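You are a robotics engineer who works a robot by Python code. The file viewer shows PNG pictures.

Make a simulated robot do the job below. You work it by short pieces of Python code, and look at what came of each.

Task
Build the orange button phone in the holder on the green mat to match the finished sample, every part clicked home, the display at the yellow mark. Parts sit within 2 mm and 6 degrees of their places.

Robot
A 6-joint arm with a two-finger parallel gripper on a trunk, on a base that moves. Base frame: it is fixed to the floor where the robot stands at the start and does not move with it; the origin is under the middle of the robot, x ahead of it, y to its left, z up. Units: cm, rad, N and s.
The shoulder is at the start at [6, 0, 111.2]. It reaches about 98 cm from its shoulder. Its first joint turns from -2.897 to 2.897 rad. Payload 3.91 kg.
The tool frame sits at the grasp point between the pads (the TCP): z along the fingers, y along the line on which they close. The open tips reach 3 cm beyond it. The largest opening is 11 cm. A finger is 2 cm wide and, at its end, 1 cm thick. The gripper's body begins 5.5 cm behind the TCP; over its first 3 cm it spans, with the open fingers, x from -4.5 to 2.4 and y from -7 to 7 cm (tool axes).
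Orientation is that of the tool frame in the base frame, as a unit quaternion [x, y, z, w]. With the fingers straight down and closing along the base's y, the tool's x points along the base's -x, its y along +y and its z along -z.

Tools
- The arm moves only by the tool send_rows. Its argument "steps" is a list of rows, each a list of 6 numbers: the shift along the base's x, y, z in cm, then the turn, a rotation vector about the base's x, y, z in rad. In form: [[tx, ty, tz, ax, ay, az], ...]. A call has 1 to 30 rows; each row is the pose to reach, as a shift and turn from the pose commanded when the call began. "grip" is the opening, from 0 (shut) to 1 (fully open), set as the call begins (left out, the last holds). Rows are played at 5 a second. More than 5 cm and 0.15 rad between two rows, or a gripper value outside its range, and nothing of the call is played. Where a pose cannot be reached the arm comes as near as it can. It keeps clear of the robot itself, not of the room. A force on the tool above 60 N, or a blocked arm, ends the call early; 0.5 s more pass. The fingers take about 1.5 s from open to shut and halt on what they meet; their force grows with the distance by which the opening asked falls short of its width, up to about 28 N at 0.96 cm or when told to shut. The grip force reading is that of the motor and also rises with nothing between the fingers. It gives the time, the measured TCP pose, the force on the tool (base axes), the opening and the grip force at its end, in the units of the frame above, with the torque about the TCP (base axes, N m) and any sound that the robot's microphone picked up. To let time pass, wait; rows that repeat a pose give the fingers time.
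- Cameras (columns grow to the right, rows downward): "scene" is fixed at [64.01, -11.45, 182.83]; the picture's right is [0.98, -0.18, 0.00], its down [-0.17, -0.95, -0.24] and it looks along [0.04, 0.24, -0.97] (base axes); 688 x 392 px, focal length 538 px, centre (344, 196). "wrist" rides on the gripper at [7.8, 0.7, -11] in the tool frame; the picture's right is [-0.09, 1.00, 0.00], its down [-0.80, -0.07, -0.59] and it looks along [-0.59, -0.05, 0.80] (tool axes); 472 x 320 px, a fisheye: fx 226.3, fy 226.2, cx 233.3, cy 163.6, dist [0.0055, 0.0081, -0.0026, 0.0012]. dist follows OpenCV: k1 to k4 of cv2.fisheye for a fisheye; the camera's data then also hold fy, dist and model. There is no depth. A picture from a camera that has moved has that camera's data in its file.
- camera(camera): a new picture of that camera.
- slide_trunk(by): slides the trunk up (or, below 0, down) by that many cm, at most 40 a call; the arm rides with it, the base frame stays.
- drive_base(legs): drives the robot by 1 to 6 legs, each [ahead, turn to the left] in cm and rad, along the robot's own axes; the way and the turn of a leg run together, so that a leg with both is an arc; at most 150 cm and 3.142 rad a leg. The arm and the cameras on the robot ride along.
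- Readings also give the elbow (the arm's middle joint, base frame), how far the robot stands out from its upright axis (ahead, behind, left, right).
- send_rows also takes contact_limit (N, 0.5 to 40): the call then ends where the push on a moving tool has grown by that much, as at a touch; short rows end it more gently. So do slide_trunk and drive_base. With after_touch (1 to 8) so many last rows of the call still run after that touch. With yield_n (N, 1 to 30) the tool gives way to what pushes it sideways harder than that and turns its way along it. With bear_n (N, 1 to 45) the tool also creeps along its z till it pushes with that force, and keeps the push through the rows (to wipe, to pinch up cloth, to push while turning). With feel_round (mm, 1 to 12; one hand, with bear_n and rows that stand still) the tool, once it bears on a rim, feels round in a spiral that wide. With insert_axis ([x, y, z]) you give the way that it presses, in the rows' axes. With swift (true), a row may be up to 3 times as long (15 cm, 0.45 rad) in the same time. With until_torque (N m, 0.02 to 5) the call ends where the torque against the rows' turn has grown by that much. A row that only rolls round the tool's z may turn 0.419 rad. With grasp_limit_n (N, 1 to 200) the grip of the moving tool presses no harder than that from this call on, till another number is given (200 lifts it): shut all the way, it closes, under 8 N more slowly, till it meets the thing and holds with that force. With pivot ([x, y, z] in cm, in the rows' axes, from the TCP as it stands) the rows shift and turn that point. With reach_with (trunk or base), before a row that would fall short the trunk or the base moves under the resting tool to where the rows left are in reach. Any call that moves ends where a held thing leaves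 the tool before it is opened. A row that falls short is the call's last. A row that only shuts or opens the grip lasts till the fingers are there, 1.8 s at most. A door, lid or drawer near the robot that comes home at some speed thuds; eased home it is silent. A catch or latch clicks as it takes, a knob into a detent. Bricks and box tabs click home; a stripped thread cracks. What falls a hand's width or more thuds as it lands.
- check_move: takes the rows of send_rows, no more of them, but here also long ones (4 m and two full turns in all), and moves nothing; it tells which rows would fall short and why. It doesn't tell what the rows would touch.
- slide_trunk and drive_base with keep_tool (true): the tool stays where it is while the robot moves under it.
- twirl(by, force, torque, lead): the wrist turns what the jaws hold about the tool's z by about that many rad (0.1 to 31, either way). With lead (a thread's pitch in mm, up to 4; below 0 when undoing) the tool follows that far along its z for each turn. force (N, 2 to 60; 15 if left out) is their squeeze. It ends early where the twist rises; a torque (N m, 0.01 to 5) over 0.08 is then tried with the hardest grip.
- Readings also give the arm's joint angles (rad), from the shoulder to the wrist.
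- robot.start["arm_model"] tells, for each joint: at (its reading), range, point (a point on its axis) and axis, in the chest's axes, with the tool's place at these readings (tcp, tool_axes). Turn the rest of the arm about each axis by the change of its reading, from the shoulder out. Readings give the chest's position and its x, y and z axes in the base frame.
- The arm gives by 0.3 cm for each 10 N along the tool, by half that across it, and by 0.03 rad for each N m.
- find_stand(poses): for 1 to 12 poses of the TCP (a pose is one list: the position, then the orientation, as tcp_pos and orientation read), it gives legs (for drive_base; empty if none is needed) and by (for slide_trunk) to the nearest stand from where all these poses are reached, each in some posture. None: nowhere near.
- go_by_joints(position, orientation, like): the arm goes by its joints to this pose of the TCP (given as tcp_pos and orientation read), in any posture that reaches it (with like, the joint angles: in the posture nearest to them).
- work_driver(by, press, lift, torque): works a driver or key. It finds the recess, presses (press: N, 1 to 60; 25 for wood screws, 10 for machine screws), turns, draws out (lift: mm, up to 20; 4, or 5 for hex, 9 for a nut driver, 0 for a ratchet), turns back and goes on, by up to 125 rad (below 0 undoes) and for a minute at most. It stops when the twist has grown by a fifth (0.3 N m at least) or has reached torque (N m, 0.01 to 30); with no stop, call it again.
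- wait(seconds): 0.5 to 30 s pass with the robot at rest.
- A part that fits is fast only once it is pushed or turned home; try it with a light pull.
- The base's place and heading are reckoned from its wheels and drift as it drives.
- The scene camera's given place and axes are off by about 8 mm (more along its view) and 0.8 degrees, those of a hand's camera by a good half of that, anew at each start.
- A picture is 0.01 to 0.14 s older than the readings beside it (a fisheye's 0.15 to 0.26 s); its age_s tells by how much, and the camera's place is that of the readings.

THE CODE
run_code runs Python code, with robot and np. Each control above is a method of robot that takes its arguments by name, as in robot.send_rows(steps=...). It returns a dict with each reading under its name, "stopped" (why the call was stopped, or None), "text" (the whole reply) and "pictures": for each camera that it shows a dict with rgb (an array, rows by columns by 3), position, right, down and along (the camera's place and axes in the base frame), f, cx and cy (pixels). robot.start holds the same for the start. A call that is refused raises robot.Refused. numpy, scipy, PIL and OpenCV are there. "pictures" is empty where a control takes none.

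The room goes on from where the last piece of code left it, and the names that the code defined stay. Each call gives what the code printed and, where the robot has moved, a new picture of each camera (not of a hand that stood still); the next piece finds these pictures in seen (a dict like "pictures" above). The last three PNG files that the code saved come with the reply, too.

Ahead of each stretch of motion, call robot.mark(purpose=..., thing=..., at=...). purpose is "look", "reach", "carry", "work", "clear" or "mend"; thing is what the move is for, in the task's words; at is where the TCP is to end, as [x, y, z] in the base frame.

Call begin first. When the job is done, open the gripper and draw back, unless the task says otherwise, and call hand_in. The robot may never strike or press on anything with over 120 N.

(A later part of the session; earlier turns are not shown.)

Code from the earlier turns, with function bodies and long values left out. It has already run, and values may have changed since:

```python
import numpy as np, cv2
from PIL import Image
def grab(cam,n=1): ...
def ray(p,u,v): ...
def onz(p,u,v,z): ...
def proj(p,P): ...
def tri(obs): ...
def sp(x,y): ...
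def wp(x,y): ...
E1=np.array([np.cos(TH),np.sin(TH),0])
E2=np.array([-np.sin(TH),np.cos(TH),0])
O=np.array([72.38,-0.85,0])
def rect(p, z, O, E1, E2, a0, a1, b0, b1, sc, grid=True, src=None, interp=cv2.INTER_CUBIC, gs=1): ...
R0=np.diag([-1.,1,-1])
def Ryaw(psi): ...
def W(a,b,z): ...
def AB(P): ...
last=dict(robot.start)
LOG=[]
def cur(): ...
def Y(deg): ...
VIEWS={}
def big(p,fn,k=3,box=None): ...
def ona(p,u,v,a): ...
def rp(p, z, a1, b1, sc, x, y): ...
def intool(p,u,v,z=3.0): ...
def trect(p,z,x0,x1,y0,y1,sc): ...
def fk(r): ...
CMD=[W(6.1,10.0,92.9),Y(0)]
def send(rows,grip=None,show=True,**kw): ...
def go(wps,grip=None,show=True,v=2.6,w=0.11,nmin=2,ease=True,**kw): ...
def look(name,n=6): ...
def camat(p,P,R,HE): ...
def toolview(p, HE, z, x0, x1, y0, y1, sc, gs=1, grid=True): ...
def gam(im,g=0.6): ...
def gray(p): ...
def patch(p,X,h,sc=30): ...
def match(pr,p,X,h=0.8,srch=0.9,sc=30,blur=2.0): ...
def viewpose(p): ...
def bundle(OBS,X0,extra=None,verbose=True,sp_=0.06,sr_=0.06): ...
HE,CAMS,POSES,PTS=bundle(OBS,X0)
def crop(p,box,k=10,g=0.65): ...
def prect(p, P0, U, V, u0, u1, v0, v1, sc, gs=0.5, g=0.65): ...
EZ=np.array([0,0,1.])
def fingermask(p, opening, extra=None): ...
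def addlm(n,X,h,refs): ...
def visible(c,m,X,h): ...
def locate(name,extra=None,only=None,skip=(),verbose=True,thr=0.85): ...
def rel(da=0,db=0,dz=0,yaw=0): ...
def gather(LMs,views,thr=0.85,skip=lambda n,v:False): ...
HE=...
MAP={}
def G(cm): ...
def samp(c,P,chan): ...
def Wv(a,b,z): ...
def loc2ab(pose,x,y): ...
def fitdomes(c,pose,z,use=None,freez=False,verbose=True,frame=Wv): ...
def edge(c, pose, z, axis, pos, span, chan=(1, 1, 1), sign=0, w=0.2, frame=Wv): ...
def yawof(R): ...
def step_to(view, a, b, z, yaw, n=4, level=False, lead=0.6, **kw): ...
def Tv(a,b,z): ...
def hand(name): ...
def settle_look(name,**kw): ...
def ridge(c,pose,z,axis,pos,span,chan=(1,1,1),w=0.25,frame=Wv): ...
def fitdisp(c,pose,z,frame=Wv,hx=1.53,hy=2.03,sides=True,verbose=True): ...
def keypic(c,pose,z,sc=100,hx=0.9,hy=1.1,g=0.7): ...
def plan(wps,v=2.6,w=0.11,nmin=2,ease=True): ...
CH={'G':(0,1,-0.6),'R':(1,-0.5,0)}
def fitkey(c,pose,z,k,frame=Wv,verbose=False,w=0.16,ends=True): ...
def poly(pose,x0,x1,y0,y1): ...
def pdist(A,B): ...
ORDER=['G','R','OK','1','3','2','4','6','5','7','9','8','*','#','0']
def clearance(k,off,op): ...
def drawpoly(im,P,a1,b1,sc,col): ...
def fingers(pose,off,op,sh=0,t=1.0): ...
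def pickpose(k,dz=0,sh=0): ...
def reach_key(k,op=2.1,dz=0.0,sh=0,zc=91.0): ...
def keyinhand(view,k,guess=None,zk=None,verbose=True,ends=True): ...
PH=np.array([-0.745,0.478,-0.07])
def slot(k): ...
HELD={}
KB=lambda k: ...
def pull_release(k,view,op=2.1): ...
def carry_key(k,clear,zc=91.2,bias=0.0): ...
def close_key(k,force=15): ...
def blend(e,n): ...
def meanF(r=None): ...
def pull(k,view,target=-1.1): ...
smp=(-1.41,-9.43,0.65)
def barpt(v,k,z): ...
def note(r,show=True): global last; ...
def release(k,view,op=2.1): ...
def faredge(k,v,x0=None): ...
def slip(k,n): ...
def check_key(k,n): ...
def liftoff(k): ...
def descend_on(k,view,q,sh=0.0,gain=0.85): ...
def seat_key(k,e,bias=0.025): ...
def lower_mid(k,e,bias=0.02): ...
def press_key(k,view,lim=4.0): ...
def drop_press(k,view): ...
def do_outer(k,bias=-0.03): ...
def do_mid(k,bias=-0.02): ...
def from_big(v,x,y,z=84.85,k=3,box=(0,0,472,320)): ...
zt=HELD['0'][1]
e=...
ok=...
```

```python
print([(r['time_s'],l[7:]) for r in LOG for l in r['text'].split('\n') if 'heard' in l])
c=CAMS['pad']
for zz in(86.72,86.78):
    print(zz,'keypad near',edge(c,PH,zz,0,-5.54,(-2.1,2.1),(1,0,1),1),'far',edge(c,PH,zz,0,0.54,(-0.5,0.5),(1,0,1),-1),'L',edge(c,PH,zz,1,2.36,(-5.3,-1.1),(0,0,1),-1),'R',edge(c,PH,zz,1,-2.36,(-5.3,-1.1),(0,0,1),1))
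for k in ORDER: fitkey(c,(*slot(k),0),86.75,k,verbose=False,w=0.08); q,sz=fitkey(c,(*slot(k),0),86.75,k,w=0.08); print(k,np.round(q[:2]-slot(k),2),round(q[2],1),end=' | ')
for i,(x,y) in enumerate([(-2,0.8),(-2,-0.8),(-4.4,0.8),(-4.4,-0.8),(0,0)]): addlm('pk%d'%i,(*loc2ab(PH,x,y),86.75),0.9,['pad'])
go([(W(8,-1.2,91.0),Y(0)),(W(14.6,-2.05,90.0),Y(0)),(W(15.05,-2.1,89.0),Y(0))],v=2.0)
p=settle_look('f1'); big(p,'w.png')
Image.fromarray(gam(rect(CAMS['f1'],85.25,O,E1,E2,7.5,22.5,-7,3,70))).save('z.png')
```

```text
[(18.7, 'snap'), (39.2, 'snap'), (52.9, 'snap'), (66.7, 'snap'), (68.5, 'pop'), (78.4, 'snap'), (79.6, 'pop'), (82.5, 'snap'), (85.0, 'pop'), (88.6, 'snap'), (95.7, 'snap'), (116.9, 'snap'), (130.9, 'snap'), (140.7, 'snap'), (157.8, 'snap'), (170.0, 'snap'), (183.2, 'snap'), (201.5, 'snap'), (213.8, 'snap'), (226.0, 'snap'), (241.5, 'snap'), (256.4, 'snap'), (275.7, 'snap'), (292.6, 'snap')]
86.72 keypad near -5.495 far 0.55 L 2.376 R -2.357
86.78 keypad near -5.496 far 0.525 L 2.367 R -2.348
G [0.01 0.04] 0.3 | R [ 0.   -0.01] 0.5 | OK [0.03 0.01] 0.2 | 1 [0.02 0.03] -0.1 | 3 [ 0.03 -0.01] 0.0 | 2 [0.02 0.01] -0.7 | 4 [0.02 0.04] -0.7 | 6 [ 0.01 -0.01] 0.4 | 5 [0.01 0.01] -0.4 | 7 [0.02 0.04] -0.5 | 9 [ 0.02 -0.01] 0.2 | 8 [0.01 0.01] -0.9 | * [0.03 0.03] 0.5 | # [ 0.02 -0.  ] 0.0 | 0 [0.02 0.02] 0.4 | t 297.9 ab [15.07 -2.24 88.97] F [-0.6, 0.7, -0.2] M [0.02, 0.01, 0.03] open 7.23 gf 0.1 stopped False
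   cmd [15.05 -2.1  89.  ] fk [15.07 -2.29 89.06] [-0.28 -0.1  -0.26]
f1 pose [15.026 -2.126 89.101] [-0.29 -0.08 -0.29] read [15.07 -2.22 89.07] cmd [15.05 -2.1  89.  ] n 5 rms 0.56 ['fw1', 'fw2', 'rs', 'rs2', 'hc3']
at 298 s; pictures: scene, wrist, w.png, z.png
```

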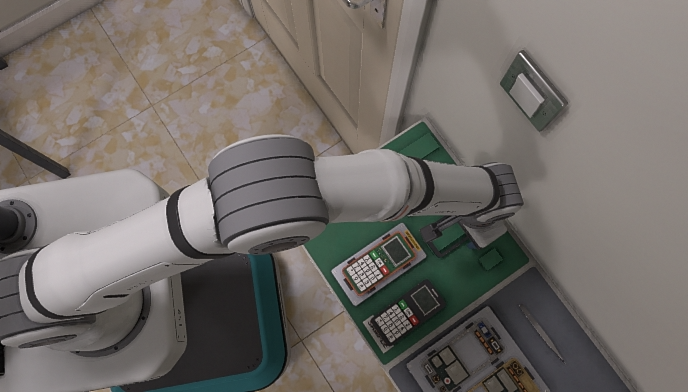

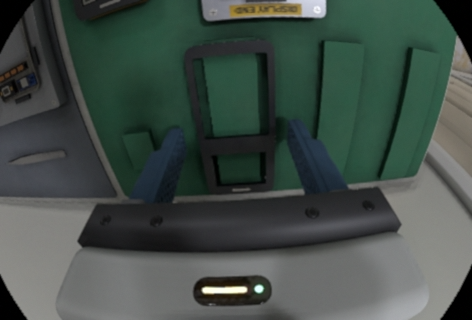

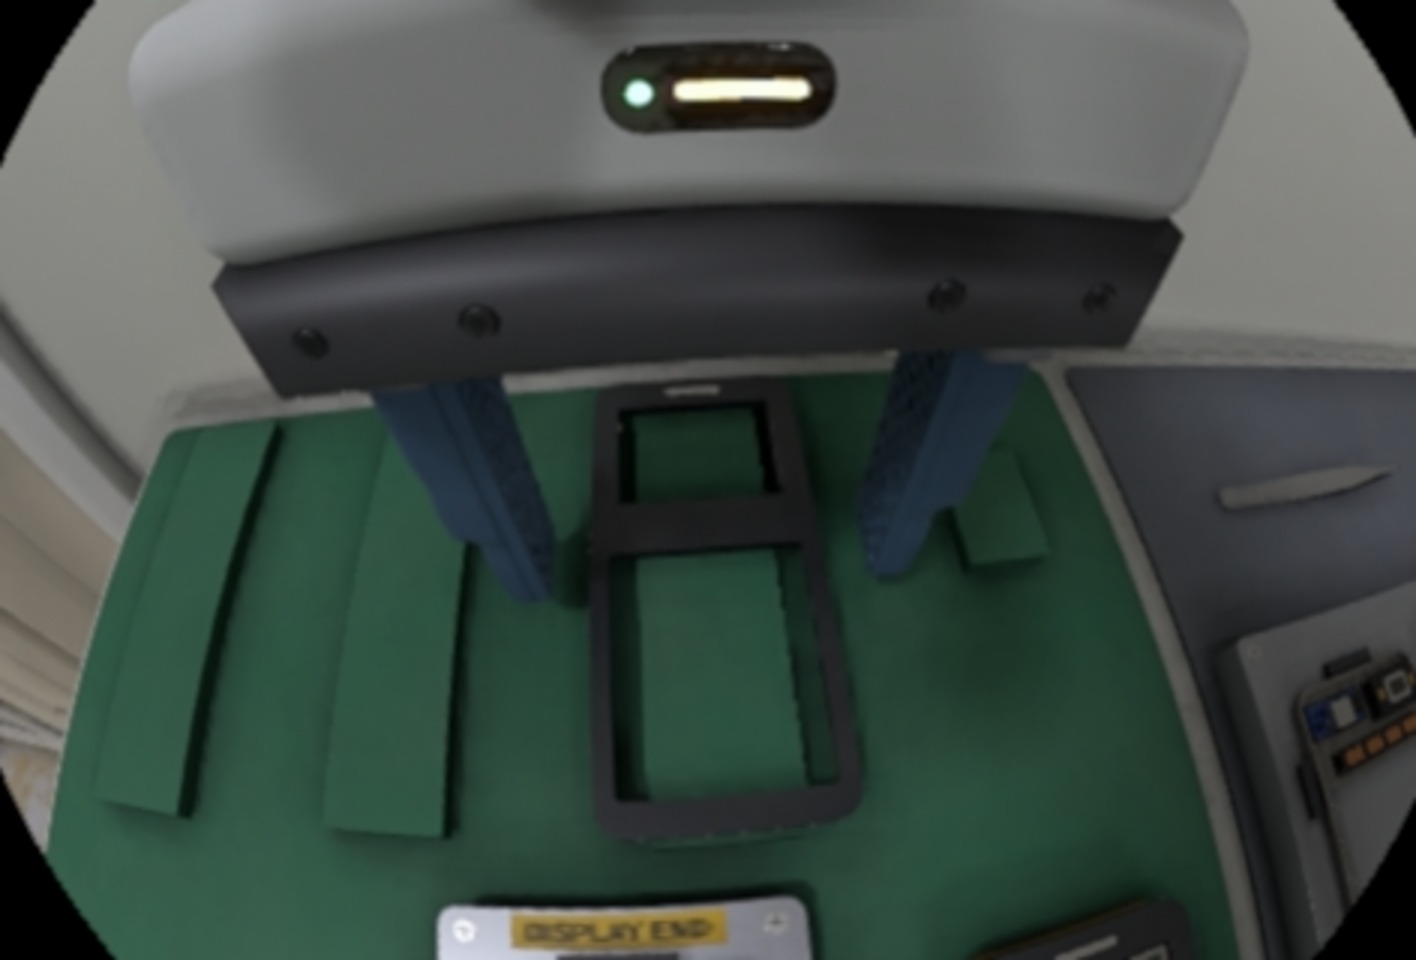

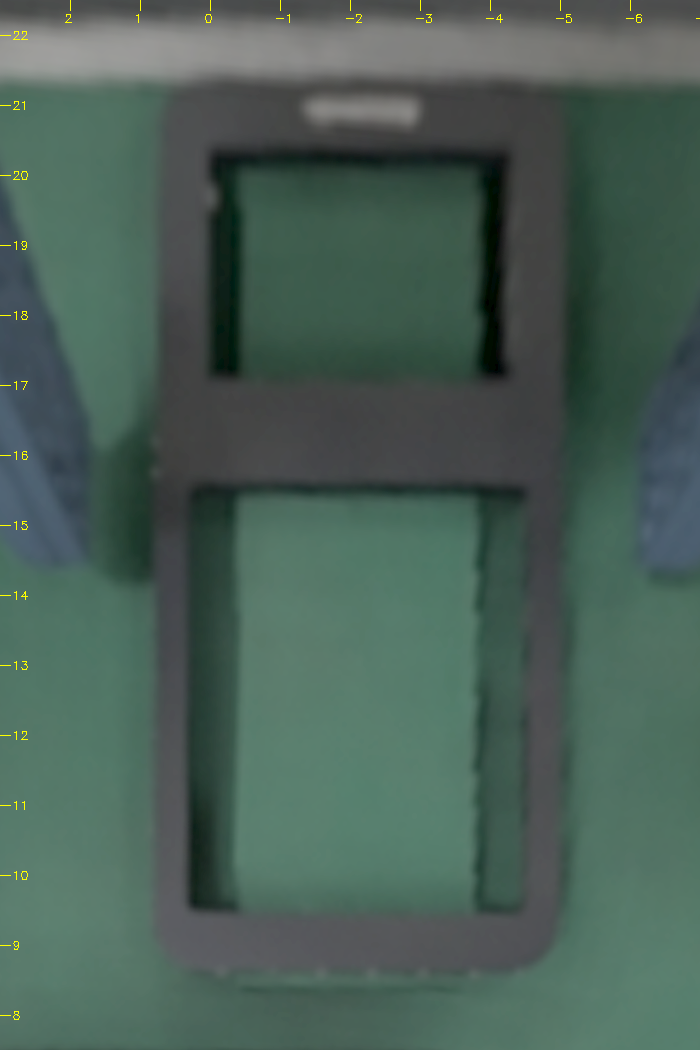

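```python
FR=np.array([15.04,-2.12,0.0])
for zz in(85.1,85.2,85.3):
    out=[]
    for v in('f1','v19','v10','v3','r2','r5','r1'):
        c=CAMS[v]; ch=(1,-1.3,1)
        out.append((v,edge(c,FR,zz,1,2.9,(-5,-2),ch,-1,0.35),edge(c,FR,zz,1,-2.9,(-5,-2),ch,1,0.35)))
    print(zz,out)
ims=[prect(CAMS['v10'],W(0,0.78,0),E1,EZ,6,16,83.5,86.5,110,g=0.45),prect(CAMS['v19'],W(0,-5.02,0),E1,EZ,6,16,83.5,86.5,110,g=0.45),prect(CAMS['r6'],W(0,-5.02,0),E1,EZ,6,16,83.5,86.5,110,g=0.45),prect(CAMS['pad'],W(8.64,0,0),-E2,EZ,-3,7,83.5,86.5,110,g=0.45)]
Image.fromarray(np.vstack(ims)).save('z.png')
```

```text
85.1 [('f1', 2.948, -2.922), ('v19', 3.029, -2.835), ('v10', 2.918, -2.946), ('v3', 2.883, -2.984), ('r2', 2.967, -2.886), ('r5', 2.92, -2.906), ('r1', 3.012, -2.612)]
85.2 [('f1', 2.932, -2.898), ('v19', 2.961, -2.866), ('v10', 2.955, -2.869), ('v3', 2.966, -2.867), ('r2', 2.951, -2.86), ('r5', 2.814, -2.889), ('r1', 2.995, -2.753)]
85.3 [('f1', 2.916, -2.874), ('v19', 2.893, -2.898), ('v10', 2.992, -2.793), ('v3', 3.049, -2.75), ('r2', 2.936, -2.835), ('r5', 2.87, -2.872), ('r1', 2.979, -3.002)]
at 298 s; pictures: z.png
```

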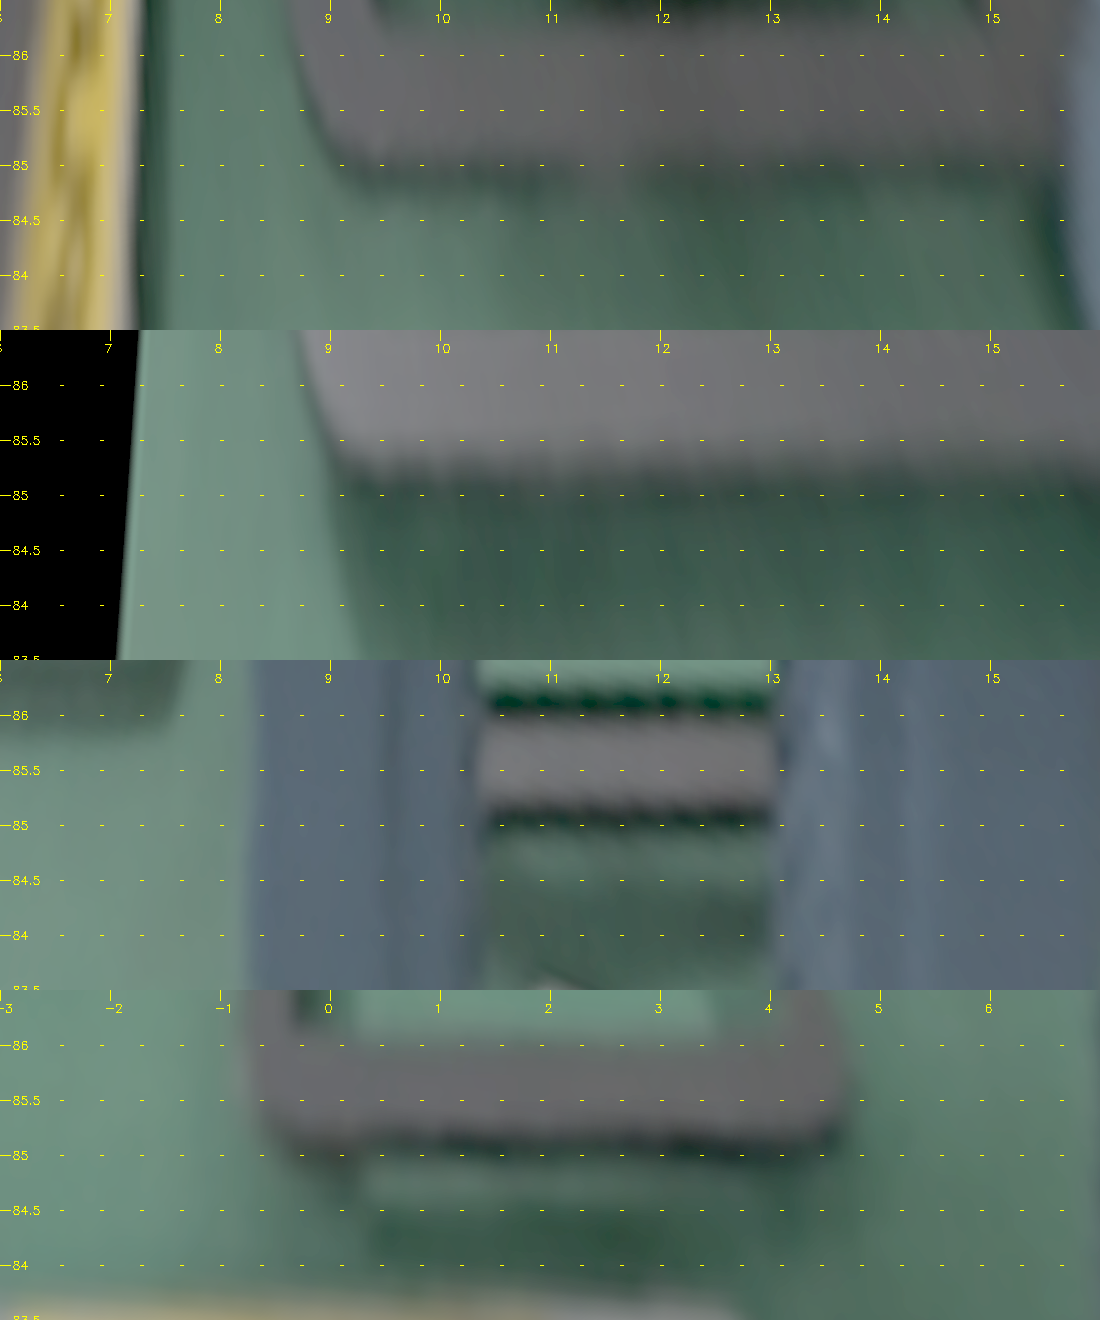

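```python
def fitframe(c,pose,z,frame=Wv,verbose=True,ch=(1,-1.3,1)):
    pose=np.array(pose,float)
    for it in range(3):
        L=[edge(c,pose,z,1,2.4,s_,ch,1,0.2,frame) for s_ in((-5.2,-4),(-2.8,-1.6))]; Rr=[edge(c,pose,z,1,-2.4,s_,ch,-1,0.2,frame) for s_ in((-5.2,-4),(-2.8,-1.6))]
        n=[edge(c,pose,z,0,-5.55,s_,ch,-1,0.2,frame) for s_ in((0.3,1.6),(-1.6,-0.3))]; no=edge(c,pose,z,0,-6.4,(-1.6,1.6),ch,1,0.2,frame)
        d=edge(c,pose,z,0,2.08,(-1.4,1.4),ch,-1,0.2,frame)
        m=[(L[i]+Rr[i])/2 for i in(0,1)]
        pose[:2]=loc2ab(pose,np.mean(n)+5.55,np.mean(m)); 
    if verbose: print('frame',np.round(pose,3),'win L',L,'R',Rr,'near',n,'outer near',no,'disp near',d)
    return pose
fitframe(CAMS['f1'],(15.04,-2.09,-0.3),85.2)
CMD[0]=POSES['f1'][0].copy()
send([rel(0.02,0.04,-z) for z in (0.4,0.8,1.02,1.1)],show=False)
p=settle_look('f2'); big(p,'w.png',4,(120,20,350,200))
zt=85.2-AB(POSES['f2'][0])[2]; print(zt); fitframe(hand('f2'),(0,0,0),zt,Tv)
```

```text
frame [14.995 -2.127 -0.3  ] win L [2.432, 2.451] R [-2.434, -2.449] near [-5.553, -5.547] outer near -6.354 disp near 2.096
f2 pose [15.068 -2.162 87.993] [-0.29 -0.12 -0.31] read [15.09 -2.26 88.  ] cmd [15.05 -2.09 88.  ] n 5 rms 0.61 ['fw1', 'fw2', 'rs', 'rs2', 'hc3']
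-2.793097815721808
frame [-0.072  0.025  0.   ] win L [2.406, 2.467] R [-2.437, -2.436] near [-5.548, -5.552] outer near -6.353 disp near 2.105
at 300 s; pictures: scene, wrist, w.png
```

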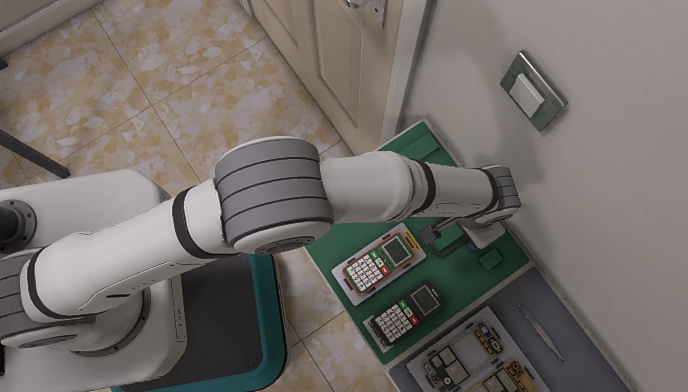

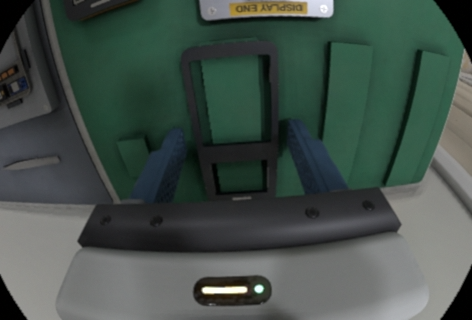

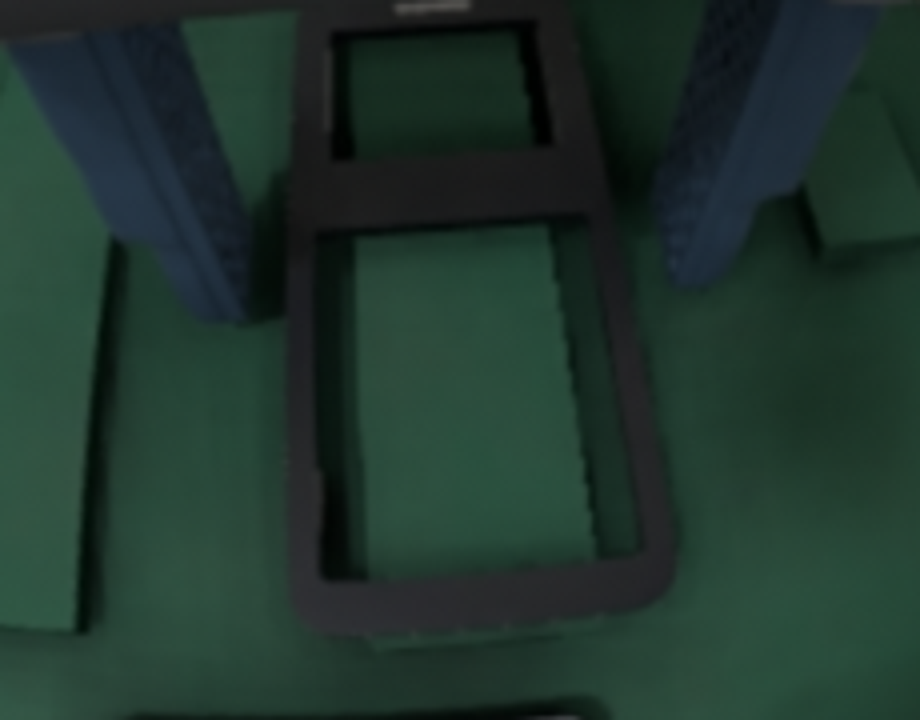

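```python
send([[0]*6],grip=0,grasp_limit_n=18)
look('f3'); locate('f3',skip=('fw1','fw2')); ZF=85.2-AB(POSES['f3'][0])[2]; print(ZF)
qf=fitframe(hand('f3'),(-0.07,0,0),ZF,Tv); assert 5.6<last['opening']<5.95
for k in('fw1','fw2'): MAP.pop(k)
xf=qf[0]+0.05; ta=-0.73-xf
robot.mark(purpose='carry',thing='front cover',at=W(ta,0.49,89.25).tolist())
go([(W(14.9,-2.08,89.8),Y(0)),(W(12.5,-1.6,91.0),Y(0)),(W(6,-0.6,91.4),Y(0)),(W(ta+0.3,0.45,90.9),Y(0.1)),(W(ta,0.49,90.1),Y(0.1))],v=2.0)
FRB=[[x,y,z] for x in(-6.5,6.5) for y in(-3,3) for z in(2.7,3.2)]
p=settle_look('f4',extra=FRB); big(p,'w.png',5,(130,0,340,200))
Image.fromarray(np.hstack([gam(toolview(VIEWS[v],HE,-ZF,-7.5,6,-4,4,80),0.55) for v in('f3','f4')])).save('z.png')
```

```text
t 301.0 ab [15.01 -2.3  87.98] F [0.5, -0.7, -0.2] M [-0.04, -0.01, -0.02] open 5.77 gf 16.2 stopped False
   cmd [15.05 -2.09 88.  ] fk [15.1  -2.31 87.9 ] [-0.28  0.02 -0.26]
f3 pose [15.065 -2.15  87.966] [-0.28  0.02 -0.3 ] read [15.08 -2.26 87.95] cmd [15.05 -2.09 88.  ] n 3 rms 0.72 ['rs', 'rs2', 'hc3']
-2.7655205235863605
frame [-0.087 -0.021  0.   ] win L [2.461, 2.414] R [-2.439, -2.437] near [-5.551, -5.549] outer near -6.356 disp near 2.158
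t 303.7 ab [-0.6   0.27 89.96] F [0.5, 0.0, 0.0] M [-0.02, -0.02, 0.02] open 5.77 gf 15.3 stopped False
   cmd [-0.69  0.49 90.1 ] fk [-0.59  0.23 90.03] [-0.13  0.15 -0.24]
f4 pose [-0.646  0.413 89.997] [-0.16  0.21 -0.17] read [-0.58  0.23 90.04] cmd [-0.69  0.49 90.1 ] n 10 rms 0.13 ['SAM2', 'SAM3', 'hc1', 's1', 's3', 's7', 's9', 'sOK', 'sd2', 'sd4']
at 304 s; pictures: scene, wrist, w.png, z.png
```

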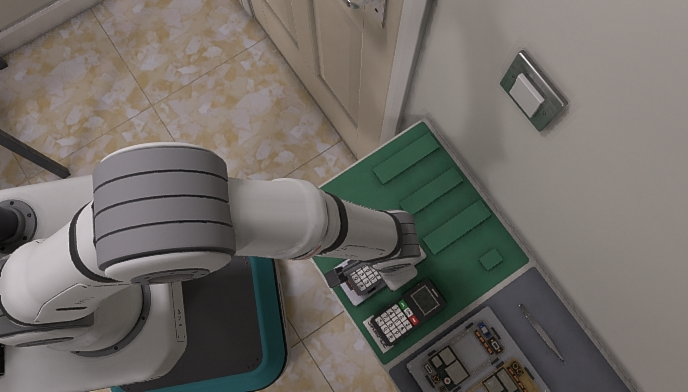

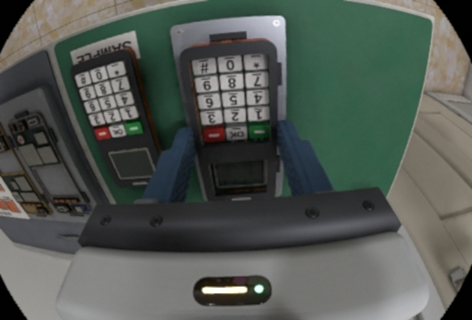

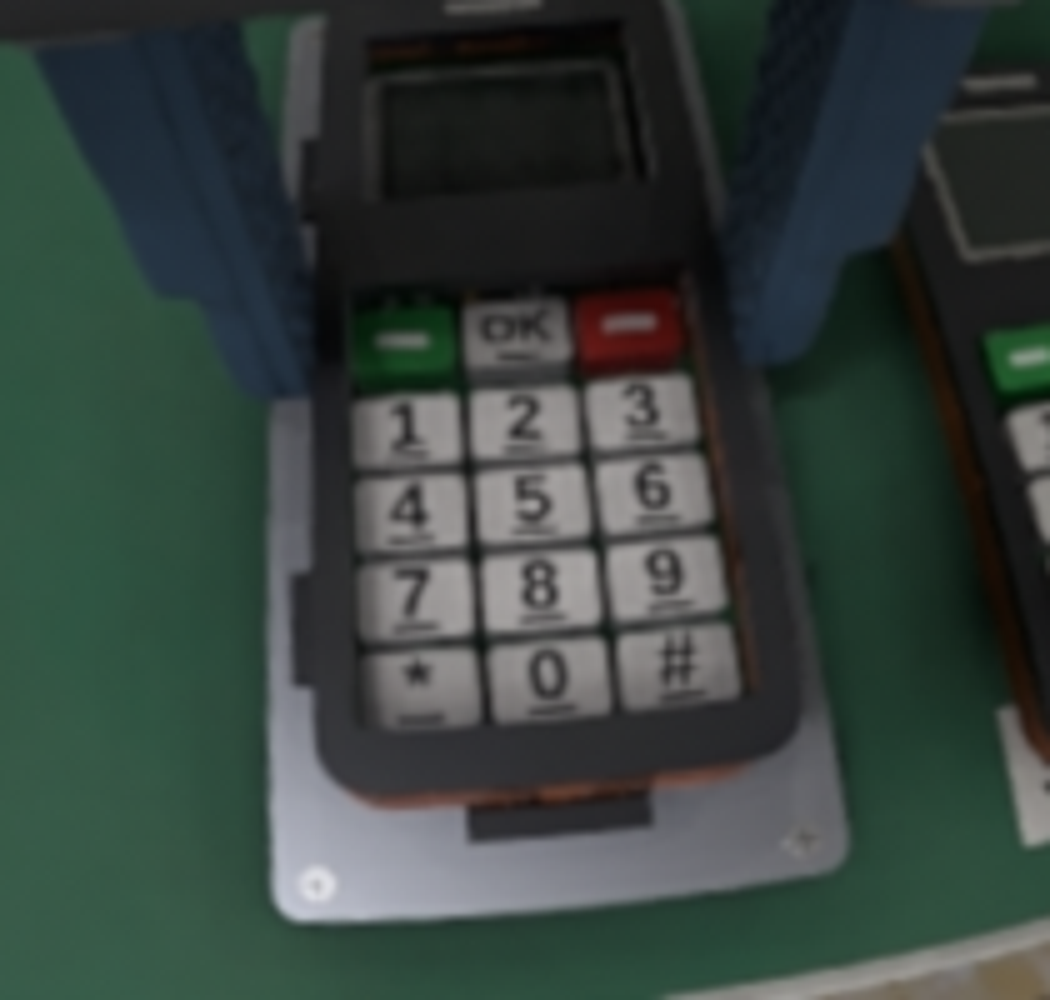

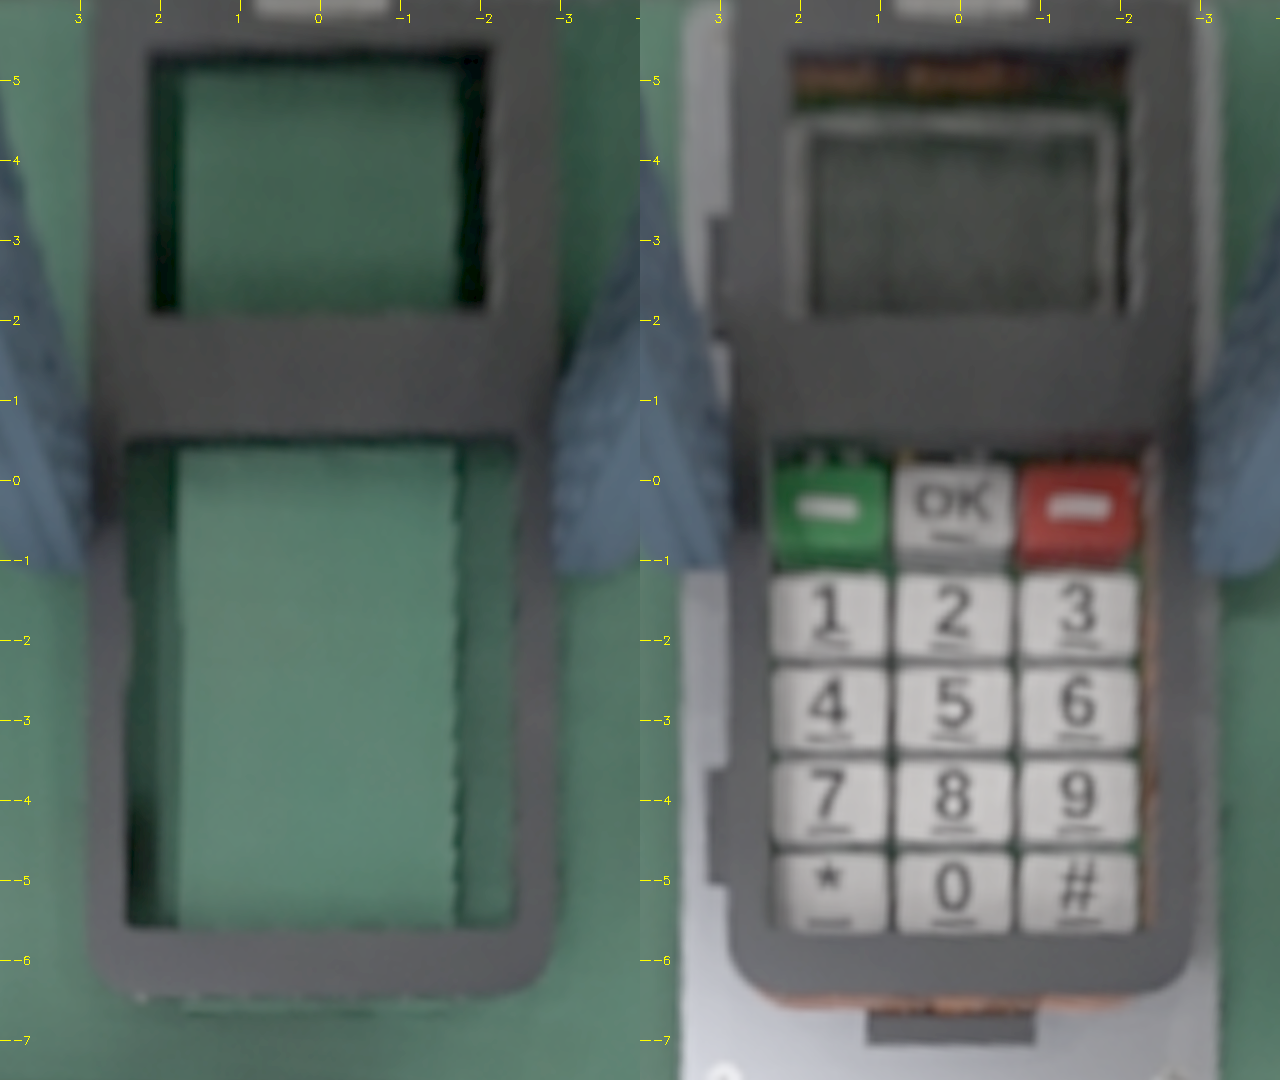

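```python
CMD[0]=POSES['f4'][0].copy()
send([rel(-0.02,0.05,-0.02,0.05),rel(-0.04,0.09,-0.04,0.1)],show=False)
def check_frame(n):
    p=settle_look(n,extra=FRB); P,R=POSES[n]; C=AB(P+R@R0@np.array([-0.04,-0.02,ZF]))
    c=CAMS[n]; kp=[fitkey(c,(*slot(k),0),86.75,k,w=0.08)[0][:2]-slot(k) for k in('2','5','8')]
    print('frame centre',np.round(C,3),'off',np.round(C[:2]-PH[:2]-np.mean(kp,0),3),'keys',np.round(np.mean(kp,0),3),'F',meanF(),last['moment']); return C
check_frame('f5'); big(VIEWS['f5'],'w.png',5,(130,0,340,200))
```

```text
f5 pose [-0.637  0.536 89.942] [-0.14  0.27  0.34] read [-0.61  0.41 89.96] cmd [-0.69  0.5  89.96] n 10 rms 0.11 ['SAM2', 'SAM3', 'hc1', 's1', 's3', 's7', 's9', 'sOK', 'sd2', 'sd4']
frame centre [-0.692  0.515 87.177] off [0.053 0.036] keys [0. 0.] F [-0.25 -0.2   0.17] [0.03, -0.02, 0.03]
at 305 s; pictures: scene, wrist, w.png
```

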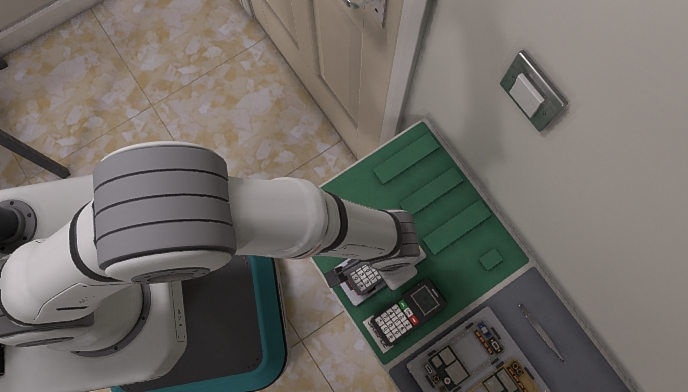

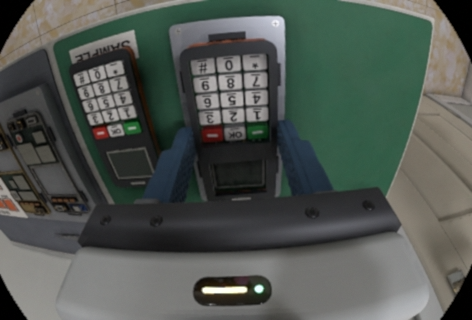

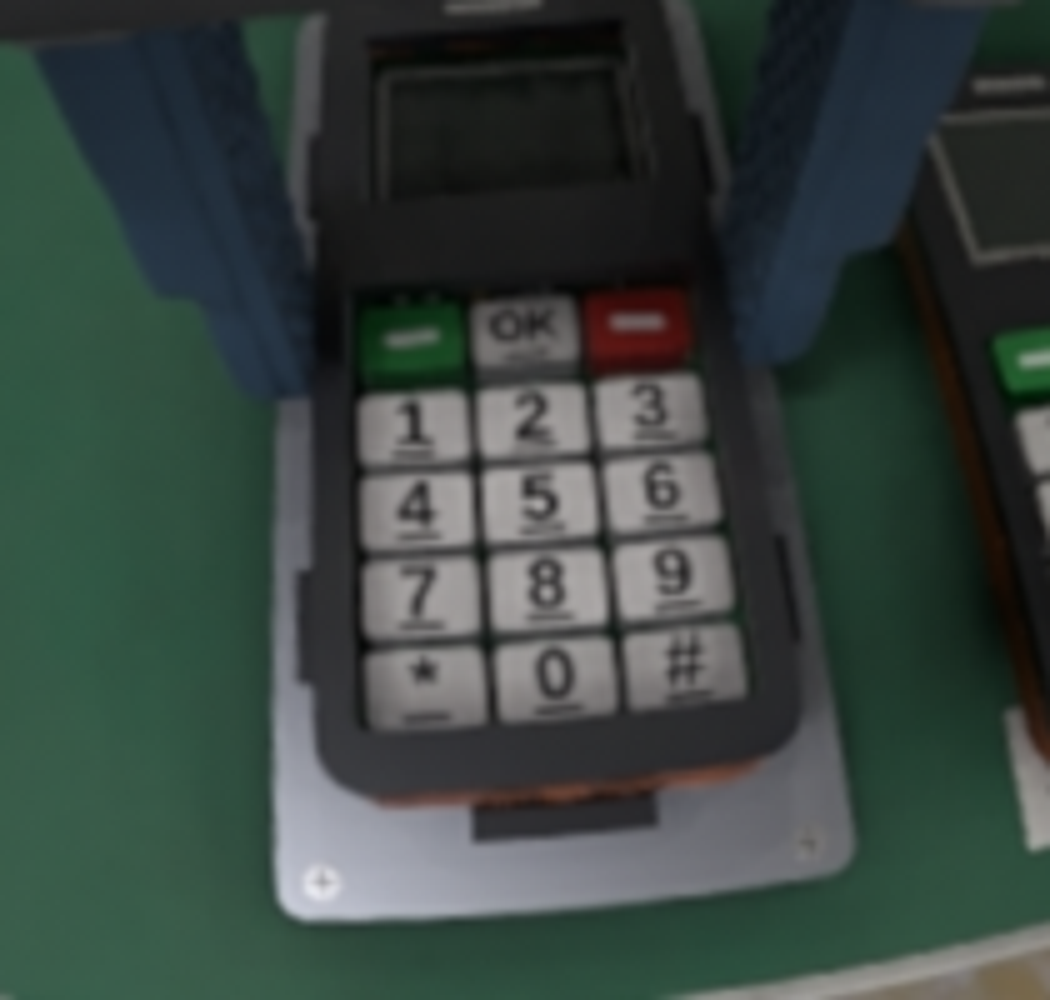

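```python
r=send([rel(-0.04,-0.02,-z,-0.05) for z in (0.04,0.14,0.26,0.38,0.48,0.57,0.66,0.75,0.83)],contact_limit=3)
check_frame('f6'); big(VIEWS['f6'],'w.png',5,(130,0,340,200))
```

```text
t 307.5 ab [-0.69  0.43 89.44] F [1.5, 0.2, 0.7] M [-0.04, -0.07, 0.02] open 5.77 gf 15.6 stopped True
   cmd [-0.76  0.41 89.32] fk [-0.76  0.41 89.32] [-0.13  0.26  0.28]
f6 pose [-0.697  0.56  89.408] [-0.17  0.14  0.36] read [-0.69  0.46 89.45] cmd [-0.76  0.41 89.32] n 10 rms 0.11 ['SAM2', 'SAM3', 'hc1', 's1', 's3', 's7', 's9', 'sOK', 'sd2', 'sd4']
frame centre [-0.746  0.535 86.642] off [0.001 0.057] keys [-0.002  0.   ] F [ 1.28 -0.66  0.82] [0.0, -0.08, -0.01]
at 308 s; pictures: scene, wrist, w.png
```

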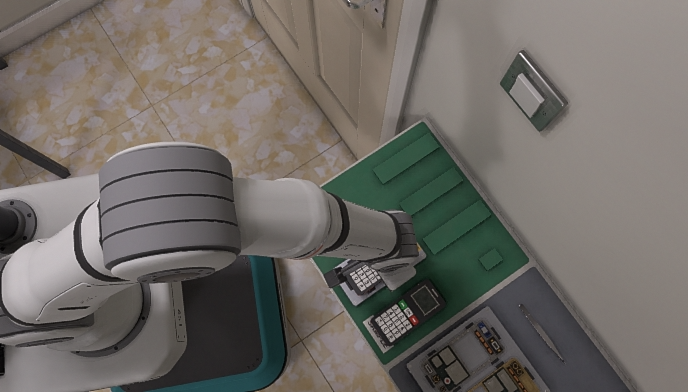

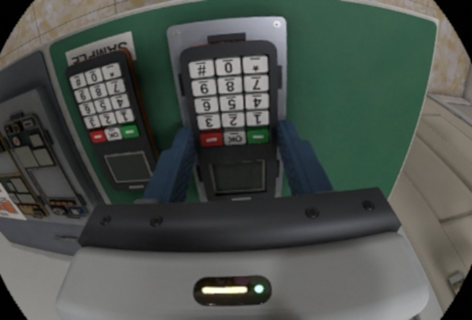

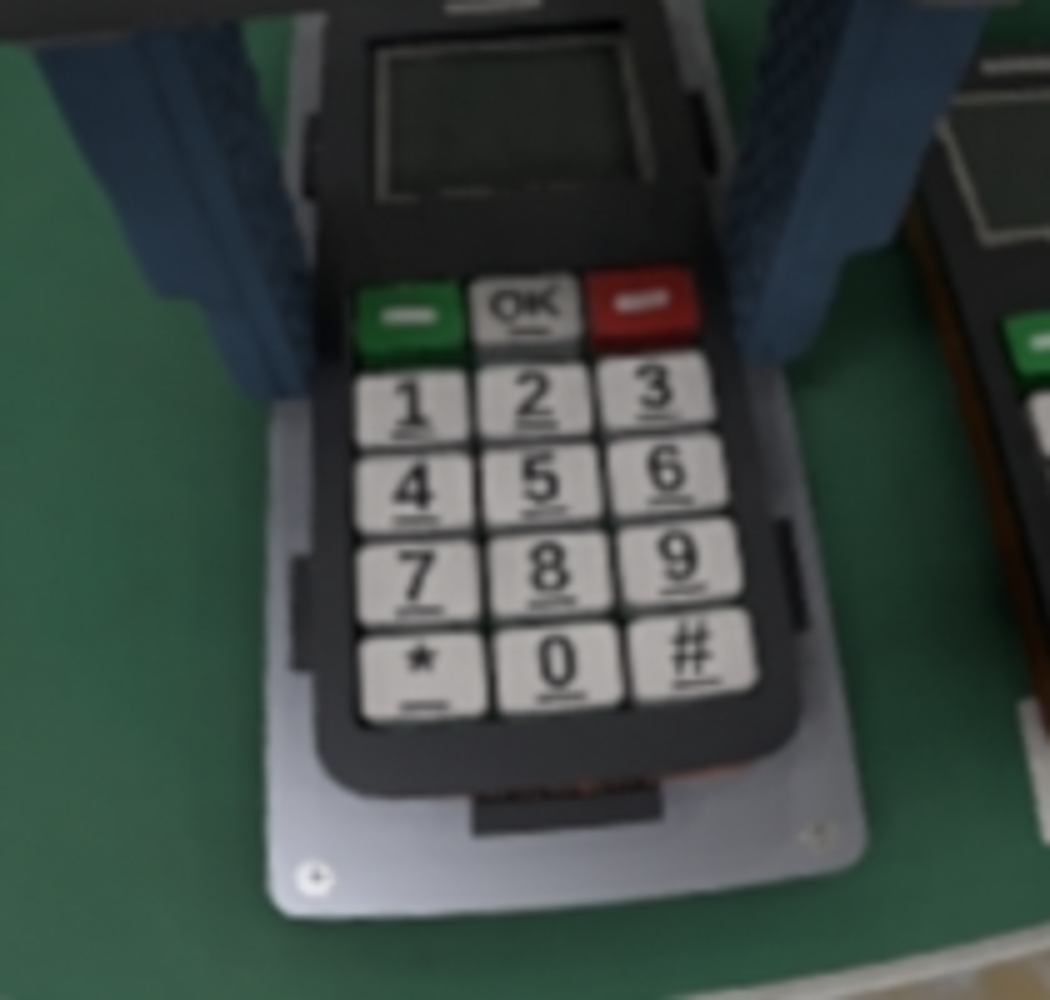

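```python
CMD[0]=POSES['f6'][0].copy()
robot.mark(purpose='work',thing='front cover',at=W(-0.69,0.51,89.28).tolist())
r=send([rel(0.015,-0.045,-z,-0.15) for z in (0.03,0.14,0.26,0.38,0.48,0.48,0.48)])
check_frame('f7'); big(VIEWS['f7'],'w.png',5,(130,0,340,200))
```

```text
t 309.5 ab [-0.66  0.33 89.18] F [1.4, 2.4, 4.4] M [0.33, 0.1, -0.01] open 5.77 gf 16.2 stopped False
   > t 309.5 heard: snap
   cmd [-0.68  0.51 88.93] fk [-0.72  0.27 89.08] [ 0.42  0.3  -0.28]
f7 pose [-0.673  0.448 89.142] [ 0.39  0.25 -0.22] read [-0.69  0.34 89.14] cmd [-0.68  0.51 88.93] n 10 rms 0.11 ['SAM2', 'SAM3', 'hc1', 's1', 's3', 's7', 's9', 'sOK', 'sd2', 'sd4']
frame centre [-0.716  0.45  86.376] off [ 0.038 -0.032] keys [-0.009  0.004] F [2.21 2.38 4.07] [0.35, 0.09, -0.04]
at 310 s; pictures: scene, wrist, w.png
```

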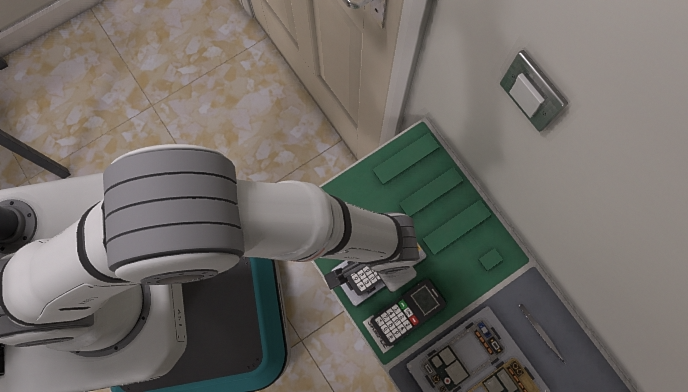

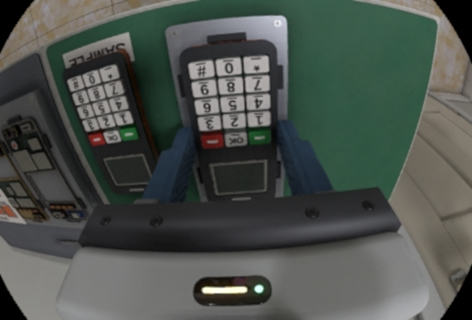

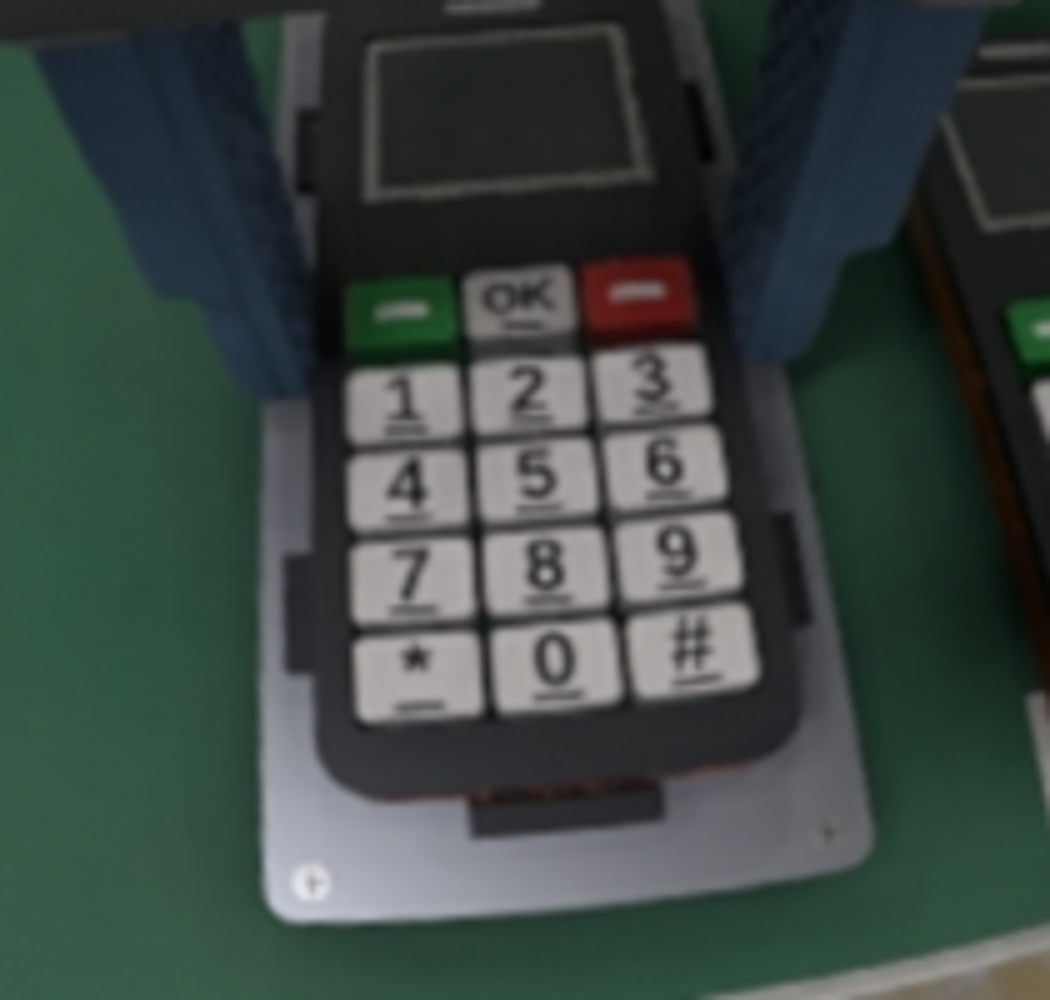

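```python
robot.mark(purpose='clear',thing='front cover',at=W(1.5,0.5,92).tolist())
r=send([[0]*6],grip=G(7.6))
CMD[0]=POSES['f7'][0]+[0,0,-0.12]
if 'heard' not in r['text']:
    go([(W(-0.6,0.48,90.6),Y(0)),(W(0.3,0.5,92.0),Y(0))],v=1.5)
    p=settle_look('end1'); big(p,'w.png',5,(60,0,320,200))
    Image.fromarray(np.hstack([keypic(CAMS['end1'],(-0.74,0.48,-0.07),86.6,70,7,3.4),keypic(CAMS['end1'],smp,85.32,70,7,3.4),keypic(CAMS['v1'],smp,85.32,70,7,3.4)])).save('z.png')
```

```text
t 311.2 ab [-0.65  0.33 89.15] F [-0.1, 0.3, 0.6] M [-0.02, 0.02, -0.02] open 7.55 gf 0.0 stopped False
   cmd [-0.68  0.51 88.93] fk [-0.67  0.25 89.12] [ 0.48  0.3  -0.27]
t 312.7 ab [ 0.23  0.52 91.91] F [-0.7, 0.4, 0.0] M [-0.02, 0.03, -0.04] open 7.55 gf 0.1 stopped False
   cmd [ 0.3  0.5 92. ] fk [ 0.34  0.43 91.83] [-0.09 -0.08 -0.29]
end1 pose [ 0.363  0.595 91.886] [-0.17 -0.06 -0.23] read [ 0.34  0.5  91.88] cmd [ 0.3  0.5 92. ] n 17 rms 0.17 ['SAM2', 'SAM3', 'rs', 's1', 's3', 's7', 's9', 'sOK', 'sd2', 'sd3', 'sd4', 'hc3', 'pk0', 'pk1', 'pk2', 'pk3', 'pk4']
at 313 s; pictures: scene, wrist, w.png, z.png
```

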